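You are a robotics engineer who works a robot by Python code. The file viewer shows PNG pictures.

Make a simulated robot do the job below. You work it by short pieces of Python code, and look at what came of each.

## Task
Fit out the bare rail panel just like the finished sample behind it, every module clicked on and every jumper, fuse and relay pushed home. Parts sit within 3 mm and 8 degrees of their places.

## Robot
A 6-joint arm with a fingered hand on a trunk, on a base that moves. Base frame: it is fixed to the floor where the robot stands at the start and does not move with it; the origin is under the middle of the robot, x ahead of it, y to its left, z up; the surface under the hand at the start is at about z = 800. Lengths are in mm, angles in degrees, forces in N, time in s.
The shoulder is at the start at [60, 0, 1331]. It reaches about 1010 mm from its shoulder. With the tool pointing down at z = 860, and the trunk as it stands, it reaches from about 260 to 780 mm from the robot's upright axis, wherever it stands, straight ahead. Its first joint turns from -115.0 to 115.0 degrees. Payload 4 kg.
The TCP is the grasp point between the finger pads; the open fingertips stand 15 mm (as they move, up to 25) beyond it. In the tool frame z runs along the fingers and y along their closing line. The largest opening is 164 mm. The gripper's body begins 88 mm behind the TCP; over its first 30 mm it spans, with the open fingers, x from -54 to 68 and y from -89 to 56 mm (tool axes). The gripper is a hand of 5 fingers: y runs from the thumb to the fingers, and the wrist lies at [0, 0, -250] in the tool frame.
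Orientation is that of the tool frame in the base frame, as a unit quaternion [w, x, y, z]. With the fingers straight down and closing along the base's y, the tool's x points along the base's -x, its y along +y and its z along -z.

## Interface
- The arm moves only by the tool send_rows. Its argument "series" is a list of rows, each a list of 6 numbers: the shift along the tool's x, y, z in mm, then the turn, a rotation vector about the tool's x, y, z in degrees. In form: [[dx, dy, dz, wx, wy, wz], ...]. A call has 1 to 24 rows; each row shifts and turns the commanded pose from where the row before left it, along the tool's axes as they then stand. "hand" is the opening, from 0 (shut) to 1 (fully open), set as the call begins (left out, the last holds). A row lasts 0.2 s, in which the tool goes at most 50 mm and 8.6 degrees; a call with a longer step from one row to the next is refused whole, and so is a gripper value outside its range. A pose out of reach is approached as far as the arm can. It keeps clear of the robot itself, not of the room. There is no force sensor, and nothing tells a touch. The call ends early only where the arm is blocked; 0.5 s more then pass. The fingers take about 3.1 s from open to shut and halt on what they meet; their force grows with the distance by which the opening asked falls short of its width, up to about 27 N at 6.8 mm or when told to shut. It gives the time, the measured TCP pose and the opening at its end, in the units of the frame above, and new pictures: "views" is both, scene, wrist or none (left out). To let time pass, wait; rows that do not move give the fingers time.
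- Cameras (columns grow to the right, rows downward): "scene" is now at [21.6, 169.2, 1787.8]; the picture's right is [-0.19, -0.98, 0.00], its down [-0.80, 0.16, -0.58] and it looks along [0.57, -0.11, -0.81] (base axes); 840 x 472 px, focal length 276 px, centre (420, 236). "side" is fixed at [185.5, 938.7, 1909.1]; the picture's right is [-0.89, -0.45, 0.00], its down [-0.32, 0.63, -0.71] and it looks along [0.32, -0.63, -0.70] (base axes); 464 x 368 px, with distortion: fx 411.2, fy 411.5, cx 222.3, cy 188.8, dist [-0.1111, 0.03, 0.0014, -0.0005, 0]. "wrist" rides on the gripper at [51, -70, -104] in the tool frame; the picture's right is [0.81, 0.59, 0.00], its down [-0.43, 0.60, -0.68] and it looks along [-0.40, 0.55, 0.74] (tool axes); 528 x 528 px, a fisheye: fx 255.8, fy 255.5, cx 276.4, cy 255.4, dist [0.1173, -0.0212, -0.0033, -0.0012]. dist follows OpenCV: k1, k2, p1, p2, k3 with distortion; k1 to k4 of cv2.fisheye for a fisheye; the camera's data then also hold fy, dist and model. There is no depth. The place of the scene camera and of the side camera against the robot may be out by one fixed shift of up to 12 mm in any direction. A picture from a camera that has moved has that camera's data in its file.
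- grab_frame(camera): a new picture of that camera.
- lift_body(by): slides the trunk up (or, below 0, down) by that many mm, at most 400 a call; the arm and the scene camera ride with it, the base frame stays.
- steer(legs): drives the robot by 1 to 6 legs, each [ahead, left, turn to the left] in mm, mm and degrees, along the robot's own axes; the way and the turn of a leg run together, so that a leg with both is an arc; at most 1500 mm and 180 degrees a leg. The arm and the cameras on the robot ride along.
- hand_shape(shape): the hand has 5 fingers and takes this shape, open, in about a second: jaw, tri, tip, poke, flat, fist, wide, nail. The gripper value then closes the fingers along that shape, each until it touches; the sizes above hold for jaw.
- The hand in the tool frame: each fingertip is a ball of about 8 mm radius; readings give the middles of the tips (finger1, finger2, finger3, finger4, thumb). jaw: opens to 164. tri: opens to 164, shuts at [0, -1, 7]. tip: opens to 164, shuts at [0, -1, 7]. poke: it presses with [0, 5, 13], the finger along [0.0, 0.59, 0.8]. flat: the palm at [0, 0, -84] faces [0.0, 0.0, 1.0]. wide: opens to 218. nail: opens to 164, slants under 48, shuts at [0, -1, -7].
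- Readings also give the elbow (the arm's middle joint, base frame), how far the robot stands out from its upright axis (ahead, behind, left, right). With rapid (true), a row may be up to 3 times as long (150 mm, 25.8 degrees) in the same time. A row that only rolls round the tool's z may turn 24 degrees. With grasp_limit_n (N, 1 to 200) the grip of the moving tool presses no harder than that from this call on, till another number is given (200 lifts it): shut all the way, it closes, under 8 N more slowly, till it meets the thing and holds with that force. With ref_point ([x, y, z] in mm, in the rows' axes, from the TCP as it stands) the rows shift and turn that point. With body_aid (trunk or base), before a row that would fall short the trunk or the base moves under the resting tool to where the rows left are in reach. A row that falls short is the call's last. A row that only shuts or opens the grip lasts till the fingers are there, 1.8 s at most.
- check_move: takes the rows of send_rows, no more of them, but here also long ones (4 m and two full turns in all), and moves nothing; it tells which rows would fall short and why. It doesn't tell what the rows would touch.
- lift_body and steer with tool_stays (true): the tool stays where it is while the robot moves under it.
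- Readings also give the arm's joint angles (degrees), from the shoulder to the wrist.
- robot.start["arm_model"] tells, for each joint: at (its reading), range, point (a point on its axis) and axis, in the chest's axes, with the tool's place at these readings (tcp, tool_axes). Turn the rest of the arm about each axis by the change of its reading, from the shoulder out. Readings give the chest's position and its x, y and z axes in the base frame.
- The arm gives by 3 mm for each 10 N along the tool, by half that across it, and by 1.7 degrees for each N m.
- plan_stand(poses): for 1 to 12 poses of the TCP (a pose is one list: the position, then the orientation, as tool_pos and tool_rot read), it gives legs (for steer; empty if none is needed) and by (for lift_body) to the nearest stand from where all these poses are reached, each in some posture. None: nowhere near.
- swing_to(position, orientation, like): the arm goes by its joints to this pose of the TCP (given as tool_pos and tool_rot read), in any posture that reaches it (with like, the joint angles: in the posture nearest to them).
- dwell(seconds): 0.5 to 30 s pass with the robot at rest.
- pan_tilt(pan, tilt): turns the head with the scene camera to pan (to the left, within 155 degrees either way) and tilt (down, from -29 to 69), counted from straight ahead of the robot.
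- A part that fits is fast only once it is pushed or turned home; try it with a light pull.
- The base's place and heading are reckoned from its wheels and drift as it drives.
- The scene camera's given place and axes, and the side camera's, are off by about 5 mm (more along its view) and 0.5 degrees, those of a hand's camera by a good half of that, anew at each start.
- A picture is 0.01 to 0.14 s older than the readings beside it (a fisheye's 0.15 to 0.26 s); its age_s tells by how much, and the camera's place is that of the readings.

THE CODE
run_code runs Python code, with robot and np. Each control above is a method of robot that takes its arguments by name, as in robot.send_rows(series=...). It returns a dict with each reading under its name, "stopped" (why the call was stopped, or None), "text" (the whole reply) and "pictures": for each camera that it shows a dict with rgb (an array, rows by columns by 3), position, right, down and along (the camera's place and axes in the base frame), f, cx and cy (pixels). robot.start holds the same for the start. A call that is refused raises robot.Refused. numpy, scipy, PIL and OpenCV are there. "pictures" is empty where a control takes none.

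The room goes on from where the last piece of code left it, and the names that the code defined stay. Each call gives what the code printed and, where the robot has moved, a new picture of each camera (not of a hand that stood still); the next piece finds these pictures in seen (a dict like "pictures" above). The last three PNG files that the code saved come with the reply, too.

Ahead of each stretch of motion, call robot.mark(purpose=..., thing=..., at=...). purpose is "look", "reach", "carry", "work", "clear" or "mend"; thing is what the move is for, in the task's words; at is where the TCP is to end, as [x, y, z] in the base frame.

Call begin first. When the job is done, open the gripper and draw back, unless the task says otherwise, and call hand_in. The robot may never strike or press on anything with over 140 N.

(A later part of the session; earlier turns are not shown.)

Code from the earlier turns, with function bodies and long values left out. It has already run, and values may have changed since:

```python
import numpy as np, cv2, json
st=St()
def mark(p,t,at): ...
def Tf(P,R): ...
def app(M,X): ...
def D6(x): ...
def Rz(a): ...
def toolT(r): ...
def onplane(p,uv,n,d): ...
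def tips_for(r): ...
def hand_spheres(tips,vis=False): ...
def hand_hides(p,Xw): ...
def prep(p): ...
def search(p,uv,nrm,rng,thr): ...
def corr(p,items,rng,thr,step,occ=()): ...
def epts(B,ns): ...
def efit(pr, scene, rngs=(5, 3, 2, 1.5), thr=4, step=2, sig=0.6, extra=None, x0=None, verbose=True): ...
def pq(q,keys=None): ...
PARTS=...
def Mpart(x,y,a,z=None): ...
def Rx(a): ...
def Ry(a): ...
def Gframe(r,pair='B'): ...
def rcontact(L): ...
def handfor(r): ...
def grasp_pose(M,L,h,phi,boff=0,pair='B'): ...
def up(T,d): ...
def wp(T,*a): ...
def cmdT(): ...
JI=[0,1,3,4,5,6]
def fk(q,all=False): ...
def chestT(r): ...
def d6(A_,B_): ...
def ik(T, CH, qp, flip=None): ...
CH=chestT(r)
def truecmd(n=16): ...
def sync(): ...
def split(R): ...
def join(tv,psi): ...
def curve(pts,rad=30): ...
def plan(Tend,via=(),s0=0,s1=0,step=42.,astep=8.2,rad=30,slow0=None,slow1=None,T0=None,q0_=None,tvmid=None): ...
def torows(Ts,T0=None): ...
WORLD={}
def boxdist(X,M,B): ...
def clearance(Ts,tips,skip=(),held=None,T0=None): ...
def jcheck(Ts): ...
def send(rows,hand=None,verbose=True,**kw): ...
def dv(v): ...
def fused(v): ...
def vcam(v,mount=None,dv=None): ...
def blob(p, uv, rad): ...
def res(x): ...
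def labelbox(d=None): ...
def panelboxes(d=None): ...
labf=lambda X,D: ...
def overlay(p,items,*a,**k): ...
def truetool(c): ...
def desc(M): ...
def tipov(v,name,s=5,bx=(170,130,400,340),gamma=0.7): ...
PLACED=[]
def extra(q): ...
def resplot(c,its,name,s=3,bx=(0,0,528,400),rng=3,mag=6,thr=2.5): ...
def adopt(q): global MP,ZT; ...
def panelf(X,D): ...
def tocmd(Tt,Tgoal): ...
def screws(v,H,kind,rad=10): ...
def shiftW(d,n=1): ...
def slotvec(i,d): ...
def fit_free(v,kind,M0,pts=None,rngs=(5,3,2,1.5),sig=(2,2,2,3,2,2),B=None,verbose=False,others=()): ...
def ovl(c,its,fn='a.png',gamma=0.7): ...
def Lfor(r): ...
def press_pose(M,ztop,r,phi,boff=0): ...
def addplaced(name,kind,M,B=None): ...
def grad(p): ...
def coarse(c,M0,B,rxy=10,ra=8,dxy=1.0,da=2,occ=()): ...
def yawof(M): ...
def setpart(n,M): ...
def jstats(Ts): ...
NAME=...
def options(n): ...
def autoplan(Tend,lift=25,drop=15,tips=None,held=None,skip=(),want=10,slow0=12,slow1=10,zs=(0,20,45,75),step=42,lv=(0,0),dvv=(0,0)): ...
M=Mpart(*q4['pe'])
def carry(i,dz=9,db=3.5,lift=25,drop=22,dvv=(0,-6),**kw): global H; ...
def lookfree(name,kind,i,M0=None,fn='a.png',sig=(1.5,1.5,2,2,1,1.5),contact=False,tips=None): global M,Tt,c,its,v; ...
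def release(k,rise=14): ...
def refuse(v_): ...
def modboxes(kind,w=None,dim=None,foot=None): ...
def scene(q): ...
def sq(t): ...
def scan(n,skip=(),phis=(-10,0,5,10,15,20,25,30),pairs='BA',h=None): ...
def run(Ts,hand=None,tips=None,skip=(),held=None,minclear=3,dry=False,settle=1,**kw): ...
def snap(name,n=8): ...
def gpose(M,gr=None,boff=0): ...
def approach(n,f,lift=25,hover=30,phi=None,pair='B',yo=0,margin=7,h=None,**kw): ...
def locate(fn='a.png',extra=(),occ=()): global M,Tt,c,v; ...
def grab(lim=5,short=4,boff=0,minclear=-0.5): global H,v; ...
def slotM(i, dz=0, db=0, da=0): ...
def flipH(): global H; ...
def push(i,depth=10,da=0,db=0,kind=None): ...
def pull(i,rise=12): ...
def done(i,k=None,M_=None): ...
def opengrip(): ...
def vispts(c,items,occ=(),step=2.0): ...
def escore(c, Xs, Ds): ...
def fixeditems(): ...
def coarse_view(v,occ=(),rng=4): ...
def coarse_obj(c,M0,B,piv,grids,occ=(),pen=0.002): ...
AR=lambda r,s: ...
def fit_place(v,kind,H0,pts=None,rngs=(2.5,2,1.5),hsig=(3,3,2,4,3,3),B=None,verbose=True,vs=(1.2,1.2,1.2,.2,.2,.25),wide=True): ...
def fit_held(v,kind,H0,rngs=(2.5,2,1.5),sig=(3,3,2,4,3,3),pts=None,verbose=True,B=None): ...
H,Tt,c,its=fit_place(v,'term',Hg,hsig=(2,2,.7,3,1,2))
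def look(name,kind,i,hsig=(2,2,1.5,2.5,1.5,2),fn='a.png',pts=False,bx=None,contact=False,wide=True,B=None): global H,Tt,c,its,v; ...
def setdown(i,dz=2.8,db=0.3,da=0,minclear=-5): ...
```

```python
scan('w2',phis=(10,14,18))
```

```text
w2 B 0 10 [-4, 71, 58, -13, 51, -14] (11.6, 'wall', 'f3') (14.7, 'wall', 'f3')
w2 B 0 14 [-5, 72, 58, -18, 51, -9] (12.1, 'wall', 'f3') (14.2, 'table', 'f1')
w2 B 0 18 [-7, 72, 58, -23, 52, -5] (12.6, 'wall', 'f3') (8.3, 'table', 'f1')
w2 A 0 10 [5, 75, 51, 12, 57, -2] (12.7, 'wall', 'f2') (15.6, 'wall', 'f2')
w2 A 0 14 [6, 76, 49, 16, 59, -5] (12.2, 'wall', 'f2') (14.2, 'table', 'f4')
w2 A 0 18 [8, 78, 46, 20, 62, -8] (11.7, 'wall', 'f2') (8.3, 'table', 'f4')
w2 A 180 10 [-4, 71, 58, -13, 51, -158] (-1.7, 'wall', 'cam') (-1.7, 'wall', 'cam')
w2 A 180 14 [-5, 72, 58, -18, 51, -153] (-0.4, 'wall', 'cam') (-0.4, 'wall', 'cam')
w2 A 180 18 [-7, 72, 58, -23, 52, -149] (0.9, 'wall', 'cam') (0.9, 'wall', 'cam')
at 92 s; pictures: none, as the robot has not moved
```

```python
r=approach('w2',0,lift=30,hover=34,phi=14,pair='A',margin=6,lv=(0,-4))
locate()
```

```text
Traceback (most recent call last):
  File "code75", line 2, in <module>
    r=approach('w2',0,lift=30,hover=34,phi=14,pair='A',margin=6,lv=(0,-4))
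  File "code56", line 18, in approach
    Ts=autoplan(up(Tg,hover),lift=lift,tips=tips_for(rmax),**kw); return run(Ts,hand=handfor(ro),tips=tips_for(rmax),minclear=0)
  File "code42", line 22, in autoplan
    if best is None: raise RuntimeError('no path')
                     ^^^^^^^^^^^^^^^^^^^^^^^^^^^^^
RuntimeError: no path
at 92 s; pictures: none, as the robot has not moved
```

```python
Tg=gpose(st.Mobj); Tend=up(Tg,34); print(np.round(split(st.R)[0],3),np.round(split(Tend[:3,:3])[0],3), st.r['joint angles'])
P0=st.P;P1=Tend[:3,3]
for tvm in ([0,0,0],[6,0,0],[-6,0,0],[0,6,0],[0,-6,0]):
    Ts=plan(Tend,via=[P0+[0,-4,30],(P0+P1)/2+[0,0,70],P1+[0,0,15]],s0=15,s1=9,slow0=12,slow1=10,rad=70,tvmid=np.array(tvm))
    qp=np.array(st.r['joint angles']); Q=[]
    for T in Ts: qp=ik(T,CH,qp); Q.append(qp)
    Q=np.array(Q); print(tvm,len(Ts),jstats(Ts)); print(np.round(Q[:,4]).astype(int),np.round(Q[:,5]).astype(int),np.round(Q[:,3]).astype(int))
```

```text
[ 0.075 -0.027  0.   ] [0.242 0.034 0.   ] [46.8, 34.2, 0.0, 144.8, 54.2, 5.0, -79.5]
[0, 0, 0] 16 (np.float64(1.5512832921774589), np.float64(18.07144948888221), np.float64(5.0))
[36 24 20 18 17 16 16 16 16 16 16 16 16 16 16 16] [ 7 11 15 19 23 26 30 34 37 40 43 47 52 57 60 61] [145 144 141 137 133 128 122 116 109 102  94  85  75  63  54  52]
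[6, 0, 0] 16 (np.float64(1.5783372171202643), np.float64(18.120516128716517), np.float64(5.0))
[36 26 24 24 24 24 24 23 23 22 21 20 18 17 16 16] [ 7 12 18 22 27 31 35 38 41 43 46 49 53 57 60 61] [145 144 140 135 131 126 120 114 107 100  93  84  74  63  54  52]
[-6, 0, 0] 16 (np.float64(1.5242590266310572), np.float64(18.021735191207156), np.float64(5.0))
[36 22 15 10  7  6  6  6  7  8 10 11 13 15 15 16] [ 7 10 12 15 19 23 27 30 34 38 41 46 51 56 60 61] [145 145 142 138 134 129 124 117 110 103  95  86  75  63  54  52]
[0, 6, 0] 16 (np.float64(1.5750648715847433), np.float64(18.579529558835944), np.float64(5.0))
[36 19 13 11 10 10 10 11 11 12 13 14 15 15 16 16] [ 7 12 17 22 28 33 37 41 44 47 50 52 55 58 61 61] [145 144 140 135 129 124 118 111 104  97  89  81  72  62  54  52]
[0, -6, 0] 16 (np.float64(1.5275357194450976), np.float64(17.560117393873597), np.float64(5.0))
[37 31 31 30 29 28 26 24 23 21 20 18 17 16 16 16] [ 7 10 13 16 18 21 24 27 30 33 37 42 48 55 60 61] [145 145 142 139 136 131 126 120 114 106  98  89  78  65  55  52]
at 92 s; pictures: none, as the robot has not moved
```

```python
r=approach('w2',0,lift=30,hover=34,phi=14,pair='A',margin=6,lv=(0,-4),slow0=7)
locate()
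```

```text
plan (75, 45, 6, 0) mid clearance 3.1
17 rows; jmargin [65, 46, 2, 122, 20, 104] maxstep [5, 6, 9, 17, 6, 18] min|q6| 5 end [6, 72, 52, 16, 61, -5] | clear [(3.9, 'sample', 'f4', '42/51'), (5.3, 'b2', 'th', '1/51'), (5.5, 'b1', 'th', '1/51')]
t 96.9 cmd [968.1 331.  879. ] err [ 1.  -2.6  0.2] rot [-0.01  0.02 -0.11] grip 52.1 chest z 1241.4
vs cmd: reading [-2.24  1.39 -0.87 -0.01 -0.01  0.11] cam [-1.36 -0.36 -0.73 -0.07 -0.03  0.07]
fit n=165 median 0.24 px, inliers 0.89
vs expected [-0.24  1.64  0.11  0.    0.    0.24] z 0.11
at 97 s; pictures: scene, wrist, side, a.png
```

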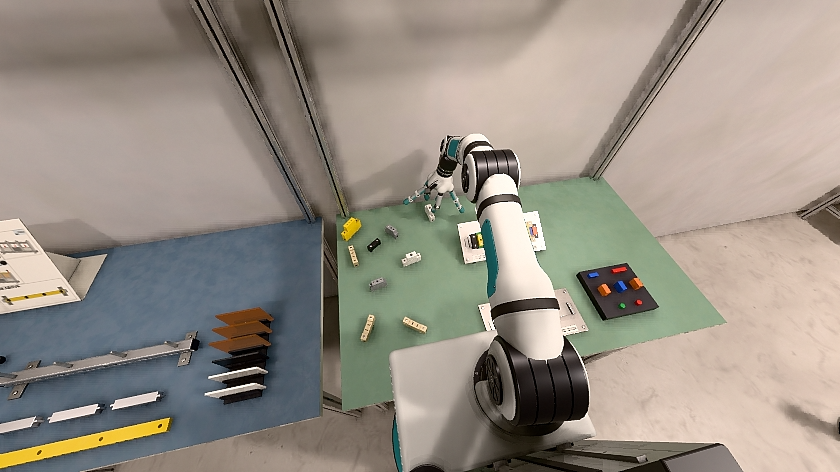

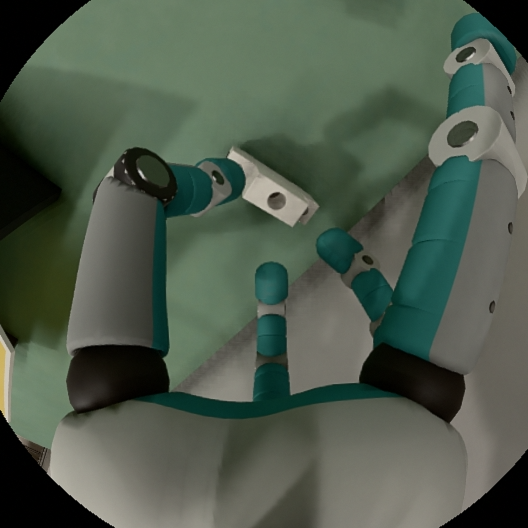

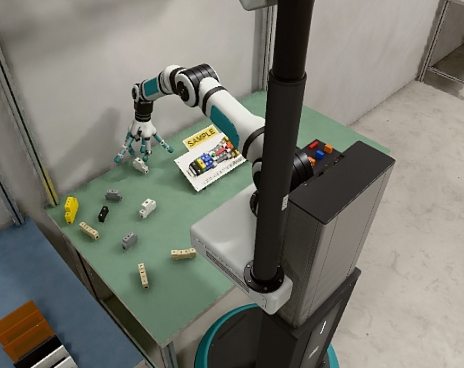

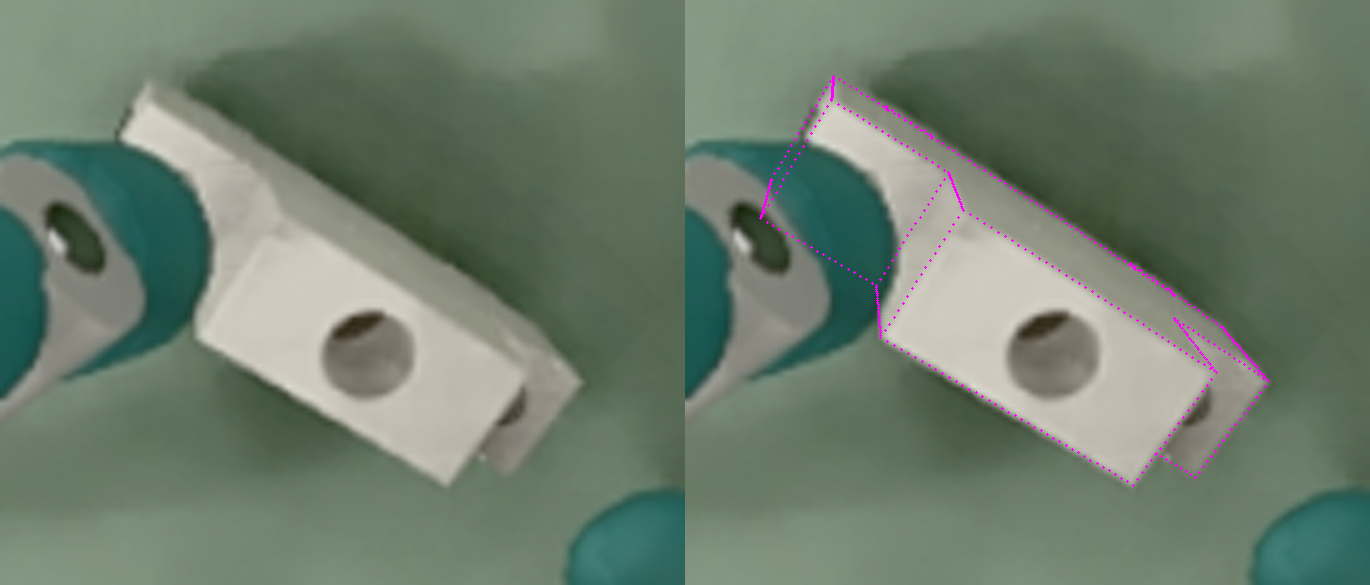

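```python
grab(lim=5,boff=-1.5); flipH(); print('tips in module',np.round(app(np.linalg.inv(H),np.array(st.r['fingertips'])),1).tolist())
```

```text
to grasp [-6.6  2.  33.   0.1 -0.  -0.3]
3 rows; jmargin [106, 79, 47, 148, 21, 167] maxstep [0, 2, 2, 0, 0, 0] min|q6| 59 end [6, 76, 49, 16, 59, -5] | clear [(1.4, 'w2', 'th', '9/9'), (11.3, 'wall', 'f2', '1/9'), (24.2, 'table', 'f4', '9/9')]
t 97.9 cmd [967.8 332.3 845.3] err [ 0.5 -2.   1.2] rot [-0.04  0.01 -0.43] grip 52.1 chest z 1241.4
grip 35.3 [[103.2, -32.5, -2.8], [15.7, 21.1, 6.3], [-13.0, 19.3, 5.4], [-103.8, -34.0, -3.2], [0.0, -24.9, 6.4]]
fit n=192 median 0.11 px, inliers 0.93
  dh [ 1.94 -0.38 -0.28  0.96  0.48 -0.16]
in hand vs plan [ 1.6  0.3 -0.3  1.   0.5 -0.2]
tips in module [[1.5, -93.9, 72.5], [-23.0, 1.2, 41.4], [-12.5, 27.5, 36.1], [66.0, 97.7, 28.1], [25.6, 2.0, 40.7]]
at 99 s; pictures: scene, wrist, side, b.png
```

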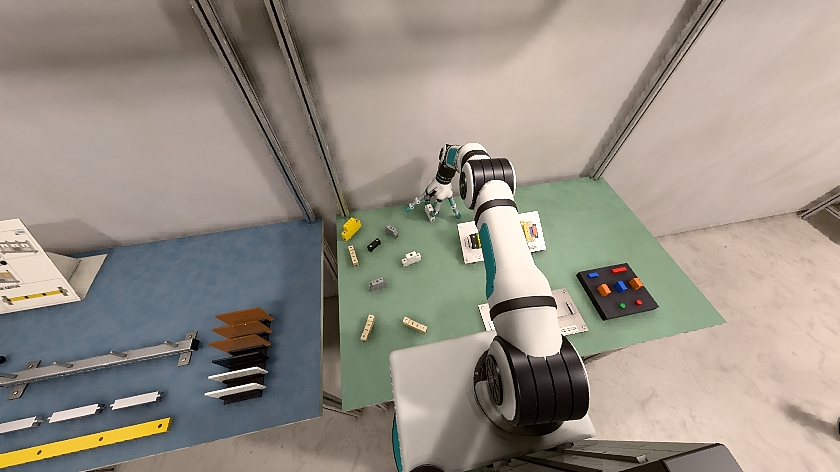

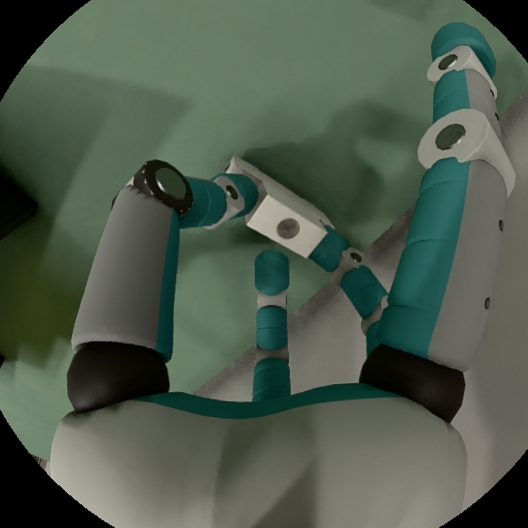

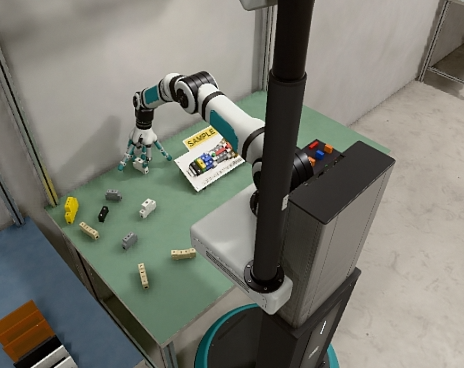

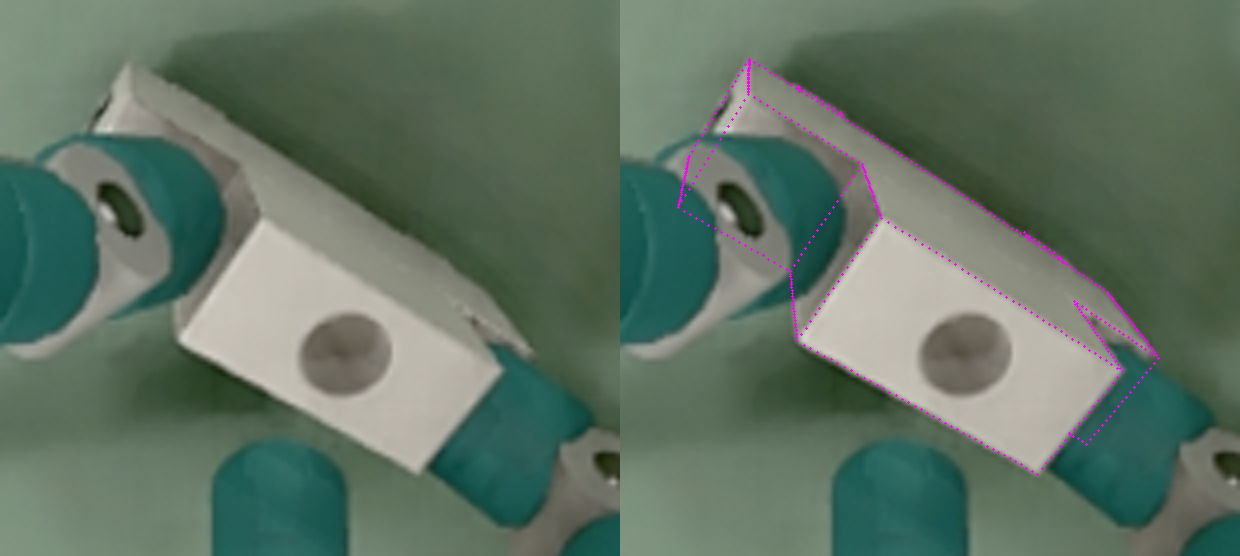

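```python
def carry(i,dz=9,db=3.5,lift=25,drop=22,dvv=(0,-6),need=8,dry=False,via=None,**kw):
    global H
    n=st.obj; k=PARTS[n][0]; WORLD.pop(n,None); B=modboxes(k); Hi=np.linalg.inv(H)
    Te=slotM(i,dz=dz,db=db)@Hi
    if via is None: Ts=autoplan(Te,lift=lift,drop=drop,held=(H,B),slow0=10,slow1=7,step=36,dvv=dvv,**kw)
    else: Ts=plan(Te,via=[st.P+[0,0,lift],*via,Te[:3,3]+[*dvv,drop]],s0=15,s1=10,slow0=10,slow1=7,step=36,rad=70)
    mc=midclear(Ts,held=(H,B)); print('mid',mc[:2])
    if not dry:
        assert mc[0][0]>=need,'mid clearance'
        mark('carry',NAME[n[0]],(slotM(i)@Hi)[:3,3])
    r=run(Ts,held=(H,B),minclear=0,dry=dry)
    if r: print(r['fingertips'])
def midclear(Ts,tips=None,held=None,skip=(),d=25):
    D=[cmdT()]+Ts; TT=[D[i]@D6(d6(D[i],D[i+1])*a) for i in range(len(Ts)) for a in(.33,.67,1)]
    far=[T for T in TT if np.linalg.norm(T[:2,3]-st.P[:2])>d and np.linalg.norm(T[:2,3]-Ts[-1][:2,3])>d] or TT
    return clearance(far,st.r['fingertips'] if tips is None else tips,skip,held)
print(WORLD['sample'],WORLD['stand'])
carry(5,want=15,zs=(20,45,75,100),dry=True)
```

```text
(array([[ 8.62960056e-01,  4.19041471e-03, -5.05254770e-01,
         7.70591473e+02],
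       [-3.61619226e-03,  9.99991220e-01,  2.11724561e-03,
         1.09139797e+02],
       [ 5.05259206e-01,  0.00000000e+00,  8.62967633e-01,
         8.53327619e+02],
       [ 0.00000000e+00,  0.00000000e+00,  0.00000000e+00,
         1.00000000e+00]]), [array([[ -75., -160.,   -7.],
       [  75.,  160.,    0.]]), array([[ -45., -128.,    0.],
       [  45.,  128.,   50.]]), array([[ -25., -110.,    0.],
       [  25.,  100.,   66.]]), array([[-25., -73.,   0.],
       [ 25., -53.,  76.]]), array([[ 75., -81.,  -4.],
       [124.,  81.,   2.]]), array([[ -20., -146.,    0.],
       [  20.,  146.,   18.]])]) (array([[1., 0., 0., 0.],
       [0., 1., 0., 0.],
       [0., 0., 1., 0.],
       [0., 0., 0., 1.]]), [array([[705., 215., 800.],
       [835., 245., 815.]]), array([[790., 215., 800.],
       [835., 245., 870.]]), array([[760., 215., 800.],
       [835., 245., 845.]])])
plan (100, 0, 6, 1) mid clearance 17.0
mid [(17.0, 'sample', 'f4', '30/127'), (37.8, 'wall', 'f2', '1/127')]
22 rows; jmargin [58, 39, 9, 139, 17, 111] maxstep [5, 6, 9, 5, 5, 6] min|q6| 19 end [54, 36, 137, 25, 19, -61] | clear [(3.7, 'b2', 'held', '66/66'), (4.0, 'table', 'held', '1/66'), (4.2, 'panel', 'held', '66/66')]
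at 99 s; pictures: scene, wrist, side
```

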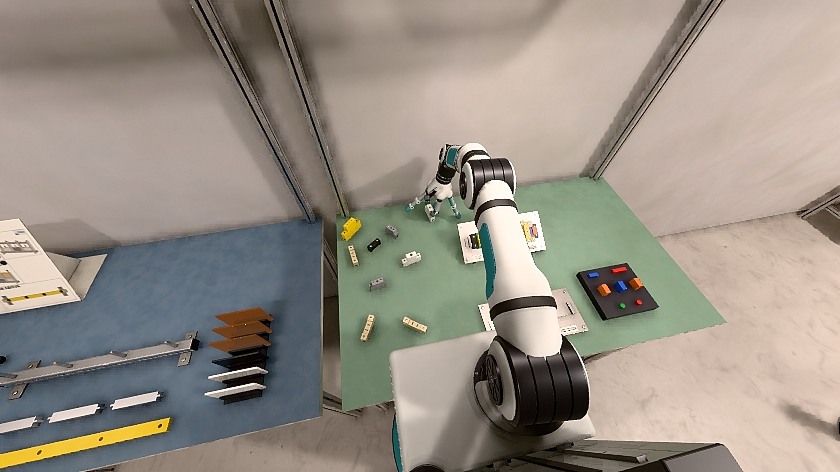

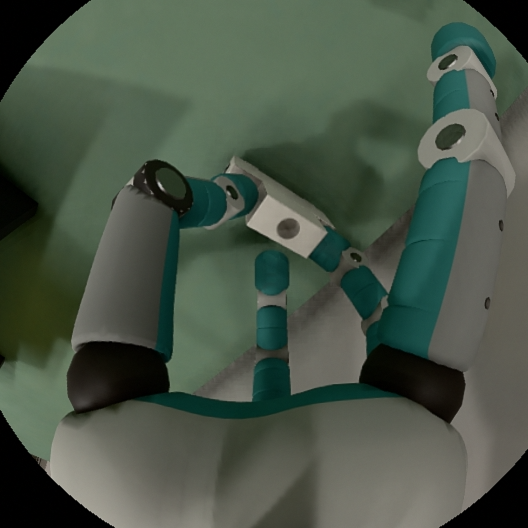

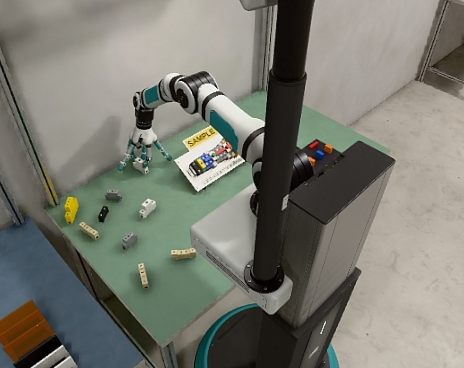

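```python
for via in ([[800,375,905],[600,200,930]],[[790,370,915],[560,140,915]],[[760,360,915]],[[740,370,925]]):
    carry(5,via=[np.array(x,float) for x in via],lift=35,drop=30,dvv=(0,-8),dry=True)
```

```text
mid [(-8.3, 'sample', 'f4', '15/133'), (1.5, 'b2', 'held', '133/133')]
20 rows; jmargin [58, 46, 10, 139, 21, 111] maxstep [5, 7, 12, 2, 5, 5] min|q6| 19 end [54, 36, 137, 25, 19, -61] | clear [(-8.2, 'sample', 'f4', '12/60'), (0.0, 'b2', 'held', '52/60'), (4.1, 'table', 'held', '1/60')]
mid [(-8.2, 'sample', 'f4', '14/136'), (4.5, 'stand', 'f4', '14/136')]
20 rows; jmargin [58, 49, 10, 139, 21, 111] maxstep [5, 7, 12, 3, 5, 5] min|q6| 19 end [54, 36, 137, 25, 19, -61] | clear [(-8.1, 'sample', 'f4', '12/60'), (3.7, 'b2', 'held', '60/60'), (4.2, 'panel', 'held', '60/60')]
mid [(-8.2, 'sample', 'f4', '15/133'), (-1.2, 'stand', 'f4', '15/133')]
20 rows; jmargin [58, 48, 10, 136, 21, 111] maxstep [6, 7, 12, 2, 5, 4] min|q6| 19 end [54, 36, 137, 25, 19, -61] | clear [(-8.2, 'sample', 'f4', '12/60'), (-0.4, 'stand', 'f4', '12/60'), (0.0, 'b1', 'held', '50/60')]
mid [(-8.2, 'sample', 'f4', '15/136'), (0.0, 'b1', 'held', '128/136')]
20 rows; jmargin [58, 48, 9, 136, 21, 111] maxstep [6, 7, 12, 2, 5, 5] min|q6| 19 end [54, 36, 137, 25, 19, -61] | clear [(-8.1, 'sample', 'f4', '12/60'), (0.0, 'b1', 'held', '50/60'), (0.0, 'b2', 'held', '50/60')]
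at 99 s; pictures: scene, wrist, side
```

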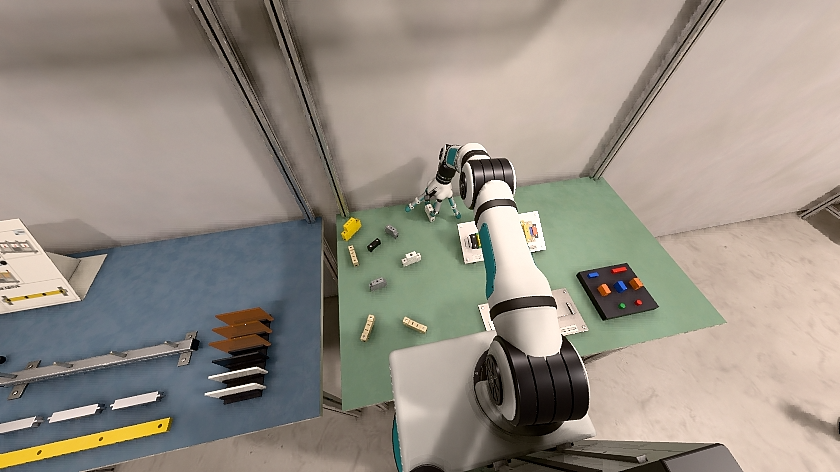

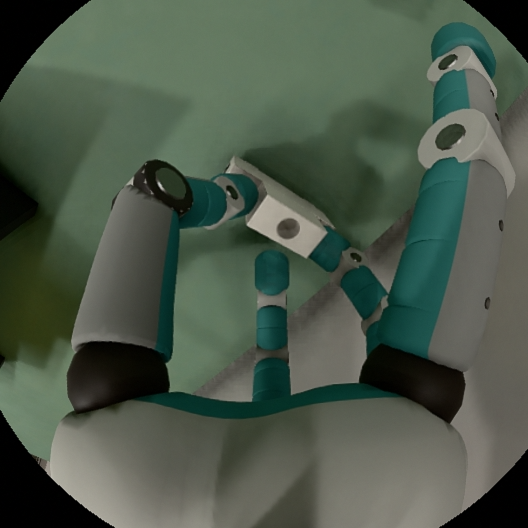

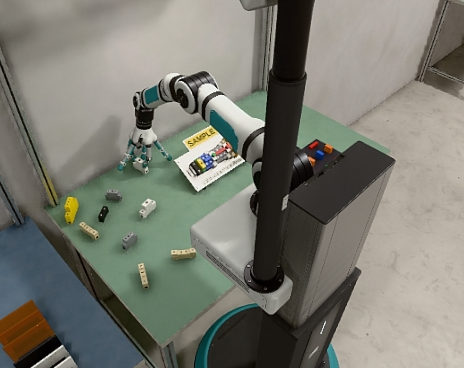

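```python
carry(5,want=15,zs=(100,),dz=9,db=3.5,lift=30)
look('w2 over','fuse',5,hsig=(2,2,.7,3,1,2))
```

```text
plan (100, 0, 0, 1) mid clearance 18.2
mid [(18.2, 'sample', 'f4', '35/124'), (34.1, 'platform', 'cam', '124/124')]
22 rows; jmargin [58, 38, 8, 139, 20, 111] maxstep [5, 7, 9, 4, 5, 5] min|q6| 19 end [54, 36, 137, 25, 19, -61] | clear [(3.7, 'b2', 'held', '66/66'), (3.7, 'platform', 'cam', '60/66'), (4.1, 'table', 'held', '1/66')]
t 105.1 cmd [470.7 141.6 864.7] err [-0.8 -0.6 -0.9] rot [ 0.04  0.11 -0.11] grip 33.0 chest z 1241.9
[[103.8, -33.5, -4.3], [14.8, 21.9, 7.2], [-13.0, 19.3, 5.4], [-107.6, -35.4, -6.7], [0.6, -24.9, 7.0]]
fit n=1144 median 0.24 px, inliers 0.93
  dv [-1.06 -1.61 -0.8  -0.01 -0.1  -0.09] dh [-0.11 -0.07 -1.67  2.63  0.41 -0.07] coarse [ 0.   0.  -1.5  2.   0.   0. ]
module vs slot [ 1.99  6.2   7.97  2.72  0.33 -0.04]  tool true-cmd [-2.32 -0.83  0.61] reading-cmd [-0.8 -0.6 -0.9]
tips in module [[2.2, -92.6, 80.2], [-23.4, 2.2, 41.6], [-12.4, 27.4, 36.4], [68.6, 101.3, 28.2], [25.5, 1.5, 42.0]]
at 105 s; pictures: scene, wrist, side, a.png
```

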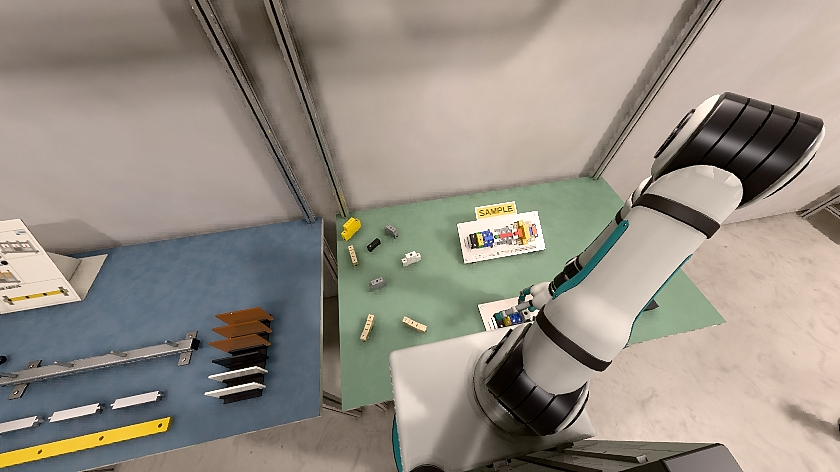

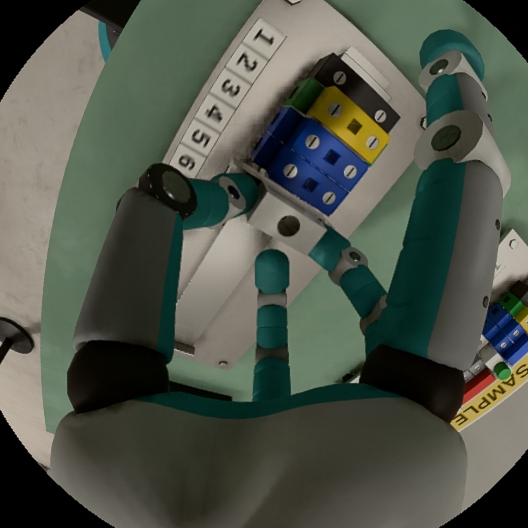

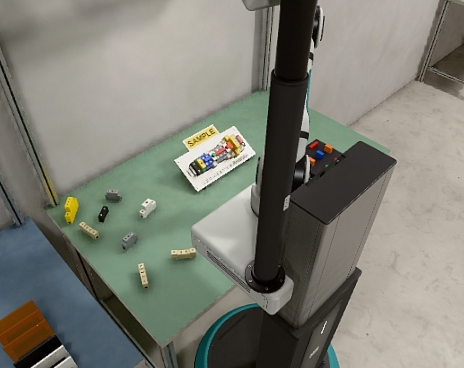

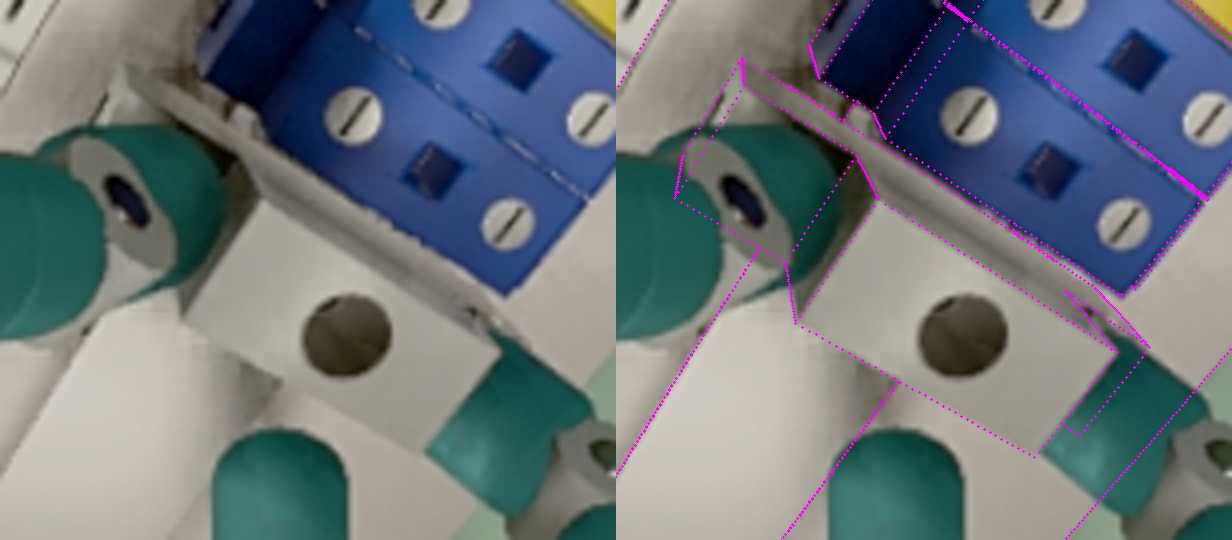

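```python
Hi=np.linalg.inv(H)
Ts=[tocmd(Tt,slotM(5,dz=dz,db=db,da=da)@Tf([0,0,0],Rx(ro))@Hi) for dz,db,da,ro in((7.8,3.5,0.6,1.2),(7.0,1.3,0,0),(5.8,0.7,0,0),(4.2,0.5,0,0),(2.8,0.5,0,0))]
r=run(Ts,minclear=-4,held=(H,modboxes('fuse')))
look('w2 set','fuse',5,hsig=(1,1,1,2,1,1.5))
```

```text
5 rows; jmargin [58, 55, 11, 138, 59, 110] maxstep [0, 1, 1, 0, 2, 1] min|q6| 19 end [54, 38, 135, 26, 22, -62] | clear [(0.0, 'b2', 'held', '10/15'), (0.0, 'panel', 'held', '10/15'), (12.0, 'table', 'held', '15/15')]
t 106.8 cmd [473. 145. 859.] err [-0.8  0.5  1.3] rot [ 0.09  0.15 -0.15] grip 33.5 chest z 1241.9
fit n=1119 median 0.22 px, inliers 0.93
  dv [ 0.11 -1.87 -1.19 -0.03 -0.08 -0.13] dh [-0.16  0.28  0.55  3.18 -0.06 -0.1 ] coarse [0.  0.  1.5 4.  0.  0. ]
module vs slot [-0.13  1.99  5.26  3.1  -0.04 -0.17]  tool true-cmd [-2.34  0.13  2.43] reading-cmd [-0.8  0.5  1.3]
tips in module [[2.6, -90.6, 84.7], [-23.2, 1.9, 41.0], [-9.9, 26.3, 34.3], [66.2, 96.4, 19.5], [24.4, 2.2, 41.5]]
at 107 s; pictures: scene, wrist, side, a.png
```

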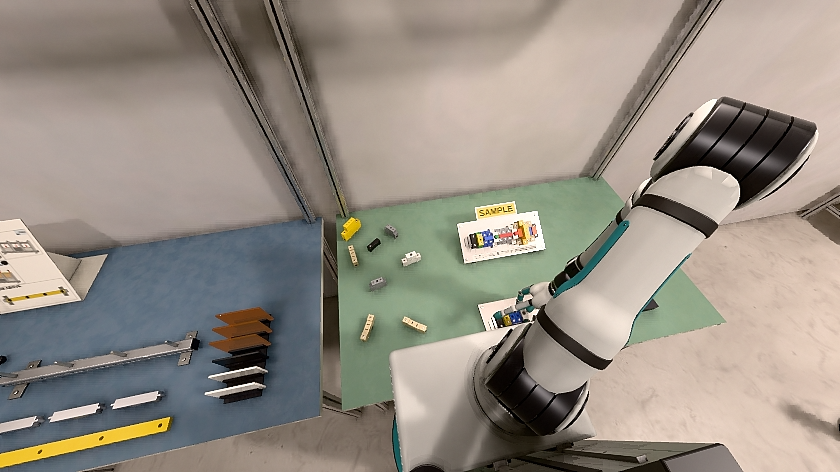

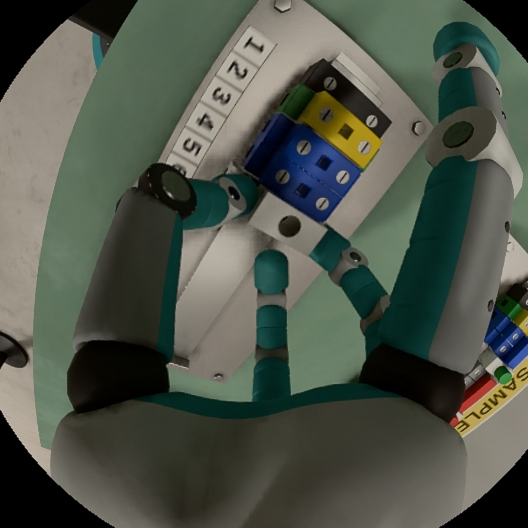

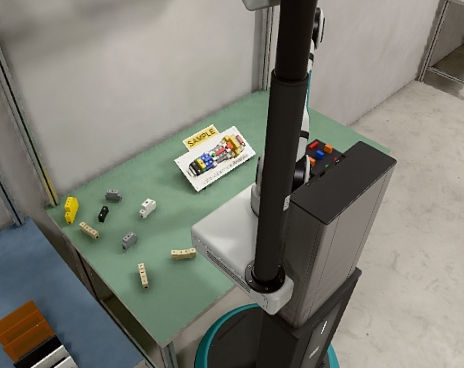

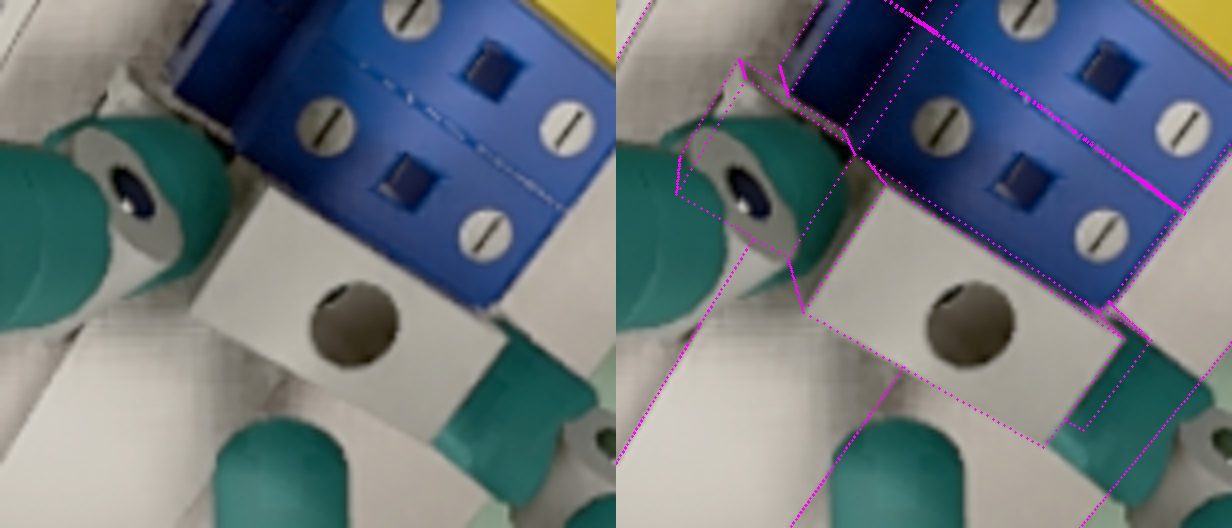

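```python
push(5,12.5,db=0.3)
```

```text
5 rows; jmargin [58, 57, 12, 137, 60, 109] maxstep [0, 1, 0, 1, 1, 1] min|q6| 20 end [54, 41, 134, 27, 20, -63] | clear [(2.3, 'b2', 'f2', '15/15'), (9.7, 'panel', 'f4', '15/15'), (16.7, 'table', 'f4', '15/15')]
t 108.1 cmd [473.  144.7 846.5] err [-0.8 -0.9  8.6] rot [ 0.33  0.07 -0.16] grip 33.5 chest z 1242.3
[[96.3, -30.9, 1.2], [16.8, 21.8, 6.6], [-12.3, 17.1, 5.6], [-101.5, -32.8, -0.5], [-0.2, -22.1, 5.4]]
fit n=1039 median 0.22 px, inliers 0.93
  dv [-0.18 -1.62 -0.21 -0.03 -0.08 -0.14] dh [-0.62  0.76  0.49 -2.97  0.12  0.29] coarse [-1.  1.  0. -2.  0.  0.]
module vs slot [-0.24  1.58  0.22 -0.11  0.1   0.13]  tool true-cmd [-2.94 -0.71  9.38] reading-cmd [-0.8 -0.9  8.6]
tips in module [[2.5, -87.4, 72.0], [-23.1, -0.5, 41.6], [-9.7, 25.0, 35.4], [65.3, 93.5, 22.3], [23.9, 2.4, 42.1]]
at 108 s; pictures: scene, wrist, side, b.png
```

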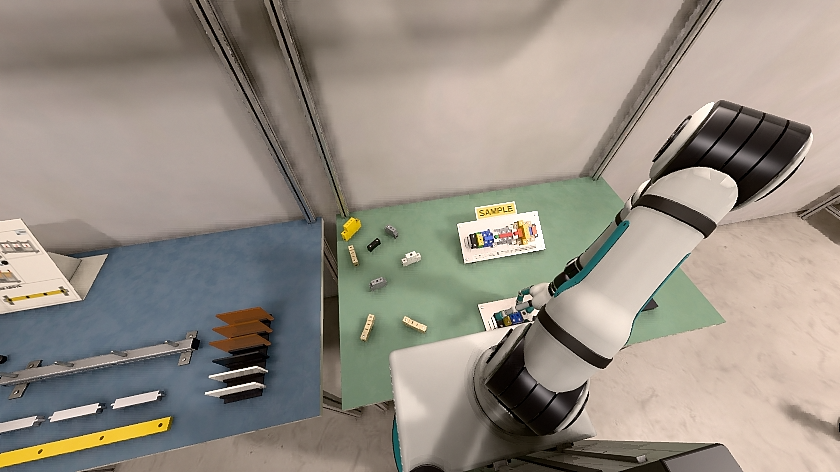

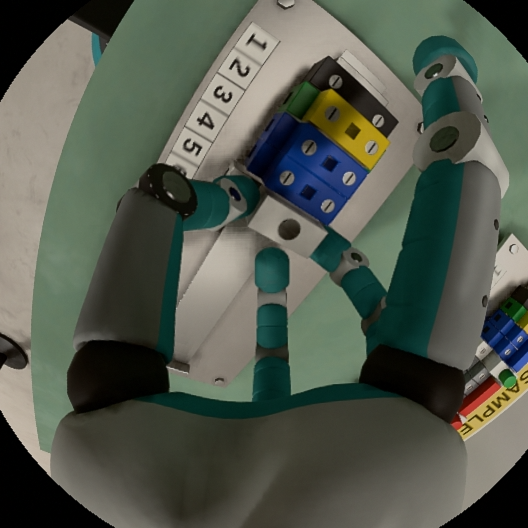

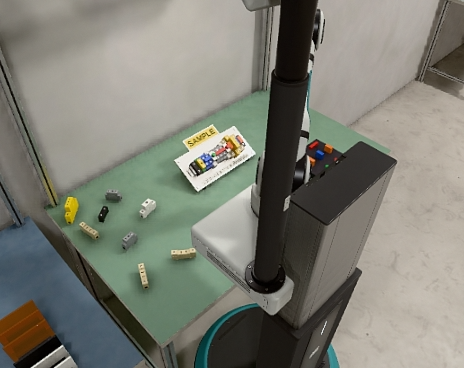

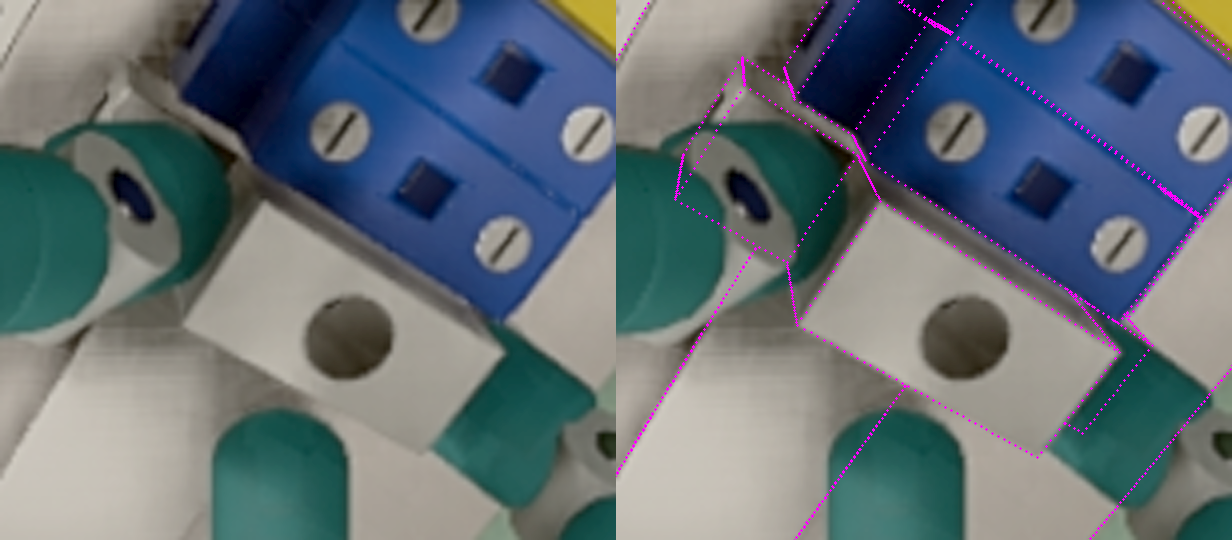

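```python
def pull(i,rise=12,db=0):
    Mp=Tt@H; T0=cmdT(); e=slotvec(i,[0,db,0])
    r=run([Tf(T0[:3,3]+[0,0,rise*f]+e*g,T0[:3,:3]) for f,g in((.4,.7),(.72,1),(1,1))],minclear=-12)
    lookfree(st.obj+' pulled',PARTS[st.obj][0],i,Mp,contact=True)
pull(5,12.5,db=-2)
```

```text
3 rows; jmargin [58, 56, 12, 137, 59, 109] maxstep [0, 1, 0, 1, 1, 1] min|q6| 21 end [54, 38, 135, 26, 22, -62] | clear [(1.9, 'b2', 'f2', '1/9'), (9.6, 'panel', 'f4', '1/9'), (16.6, 'table', 'f4', '1/9')]
t 109.4 cmd [473.  146.7 859. ] err [-2.1 -1.6 -0.3] rot [ 0.01  0.23 -0.14] grip 31.6 chest z 1241.5
module vs slot [-0.44  1.18  2.08  1.97  1.56  0.55] true-cmd [-2.63 -0.45  0.16] dv [-0.18 -1.3  -0.29 -0.02 -0.01 -0.19]
tips in slot [[2.1, -92.3, 79.8], [-23.5, 0.9, 43.7], [-10.6, 25.4, 37.9], [66.9, 96.9, 28.8], [25.2, 0.9, 44.1]]
at 109 s; pictures: scene, wrist, side, a.png
```

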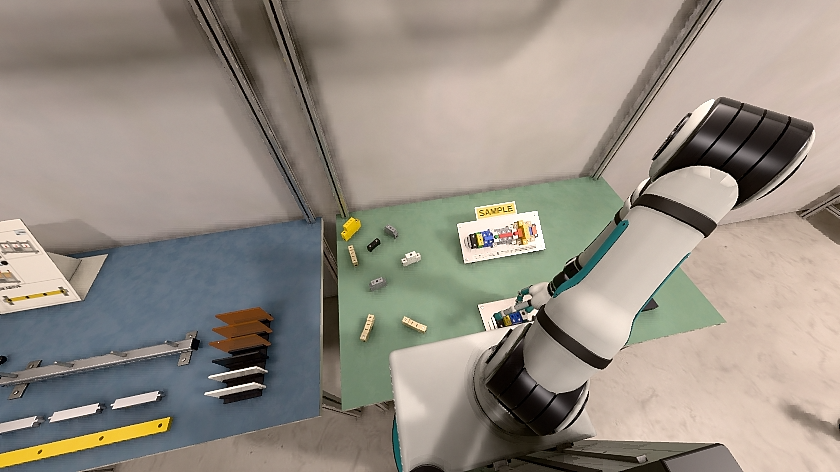

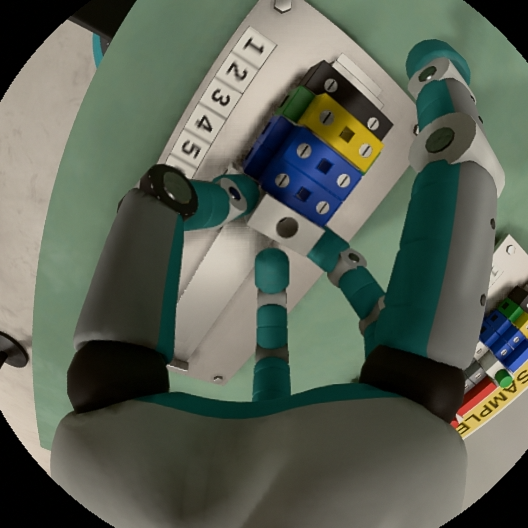

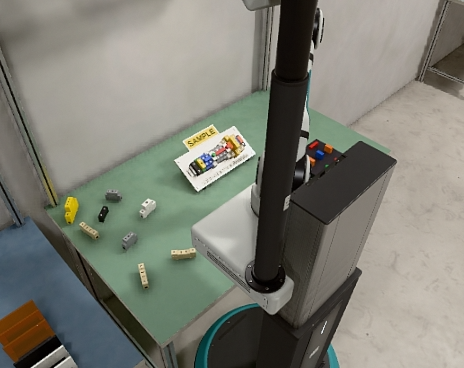

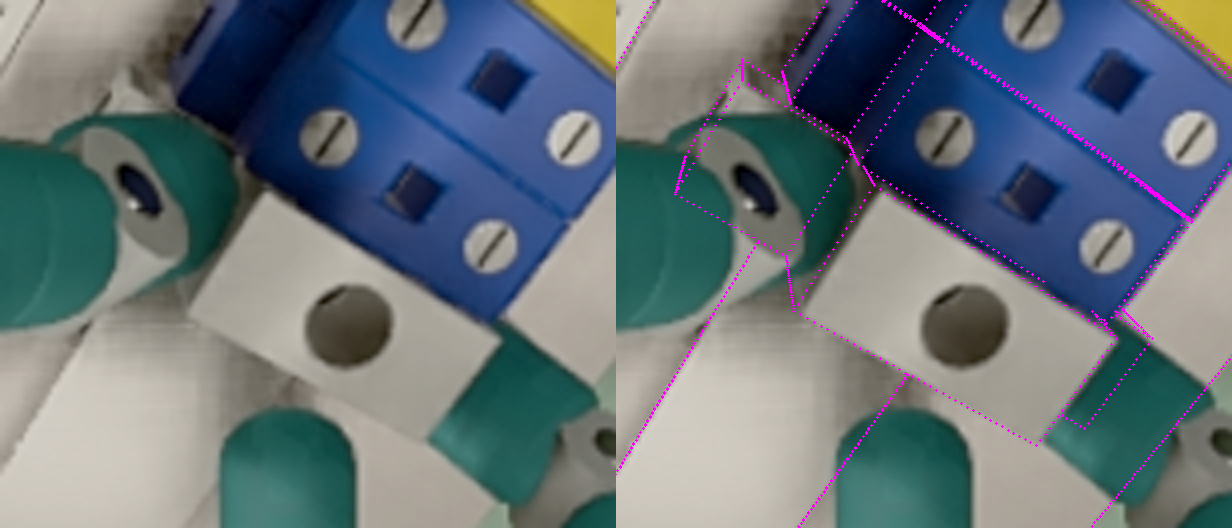

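```python
mark('work',NAME['w'],st.P+[0,0,6.5])
H=np.linalg.inv(Tt)@M
r=run(shiftW(slotvec(5,[0,0.5,6.5]),2),minclear=-12)
look('w2 lifted','fuse',5,hsig=(1,1,3,2,1,1.5),wide=False)
```

```text
2 rows; jmargin [58, 55, 12, 138, 59, 111] maxstep [0, 1, 0, 0, 0, 0] min|q6| 22 end [54, 37, 135, 25, 22, -61] | clear [(1.6, 'b2', 'th', '1/6'), (13.5, 'platform', 'cam', '6/6'), (18.5, 'b1', 'f2', '1/6')]
t 110.5 cmd [473.  146.2 865.5] err [-0.2  0.1 -0. ] rot [ 0.01  0.23 -0.14] grip 32.0 chest z 1241.5
fit n=1026 median 0.22 px, inliers 0.94
  dv [-0.51 -2.52 -0.24  0.   -0.02 -0.09] dh [-0.45  0.05 -4.89  3.87 -0.15 -0.13] coarse [ 0.  0. -3.  4.  0.  0.]
module vs slot [-0.87  4.22  4.1   5.85  1.39  0.31]  tool true-cmd [-2.67 -0.04  0.38] reading-cmd [-0.2  0.1 -0. ]
tips in module [[1.6, -89.6, 93.6], [-23.7, 1.6, 45.9], [-10.5, 25.3, 37.9], [66.7, 95.0, 23.4], [25.0, 1.4, 47.5]]
at 110 s; pictures: scene, wrist, side, a.png
```

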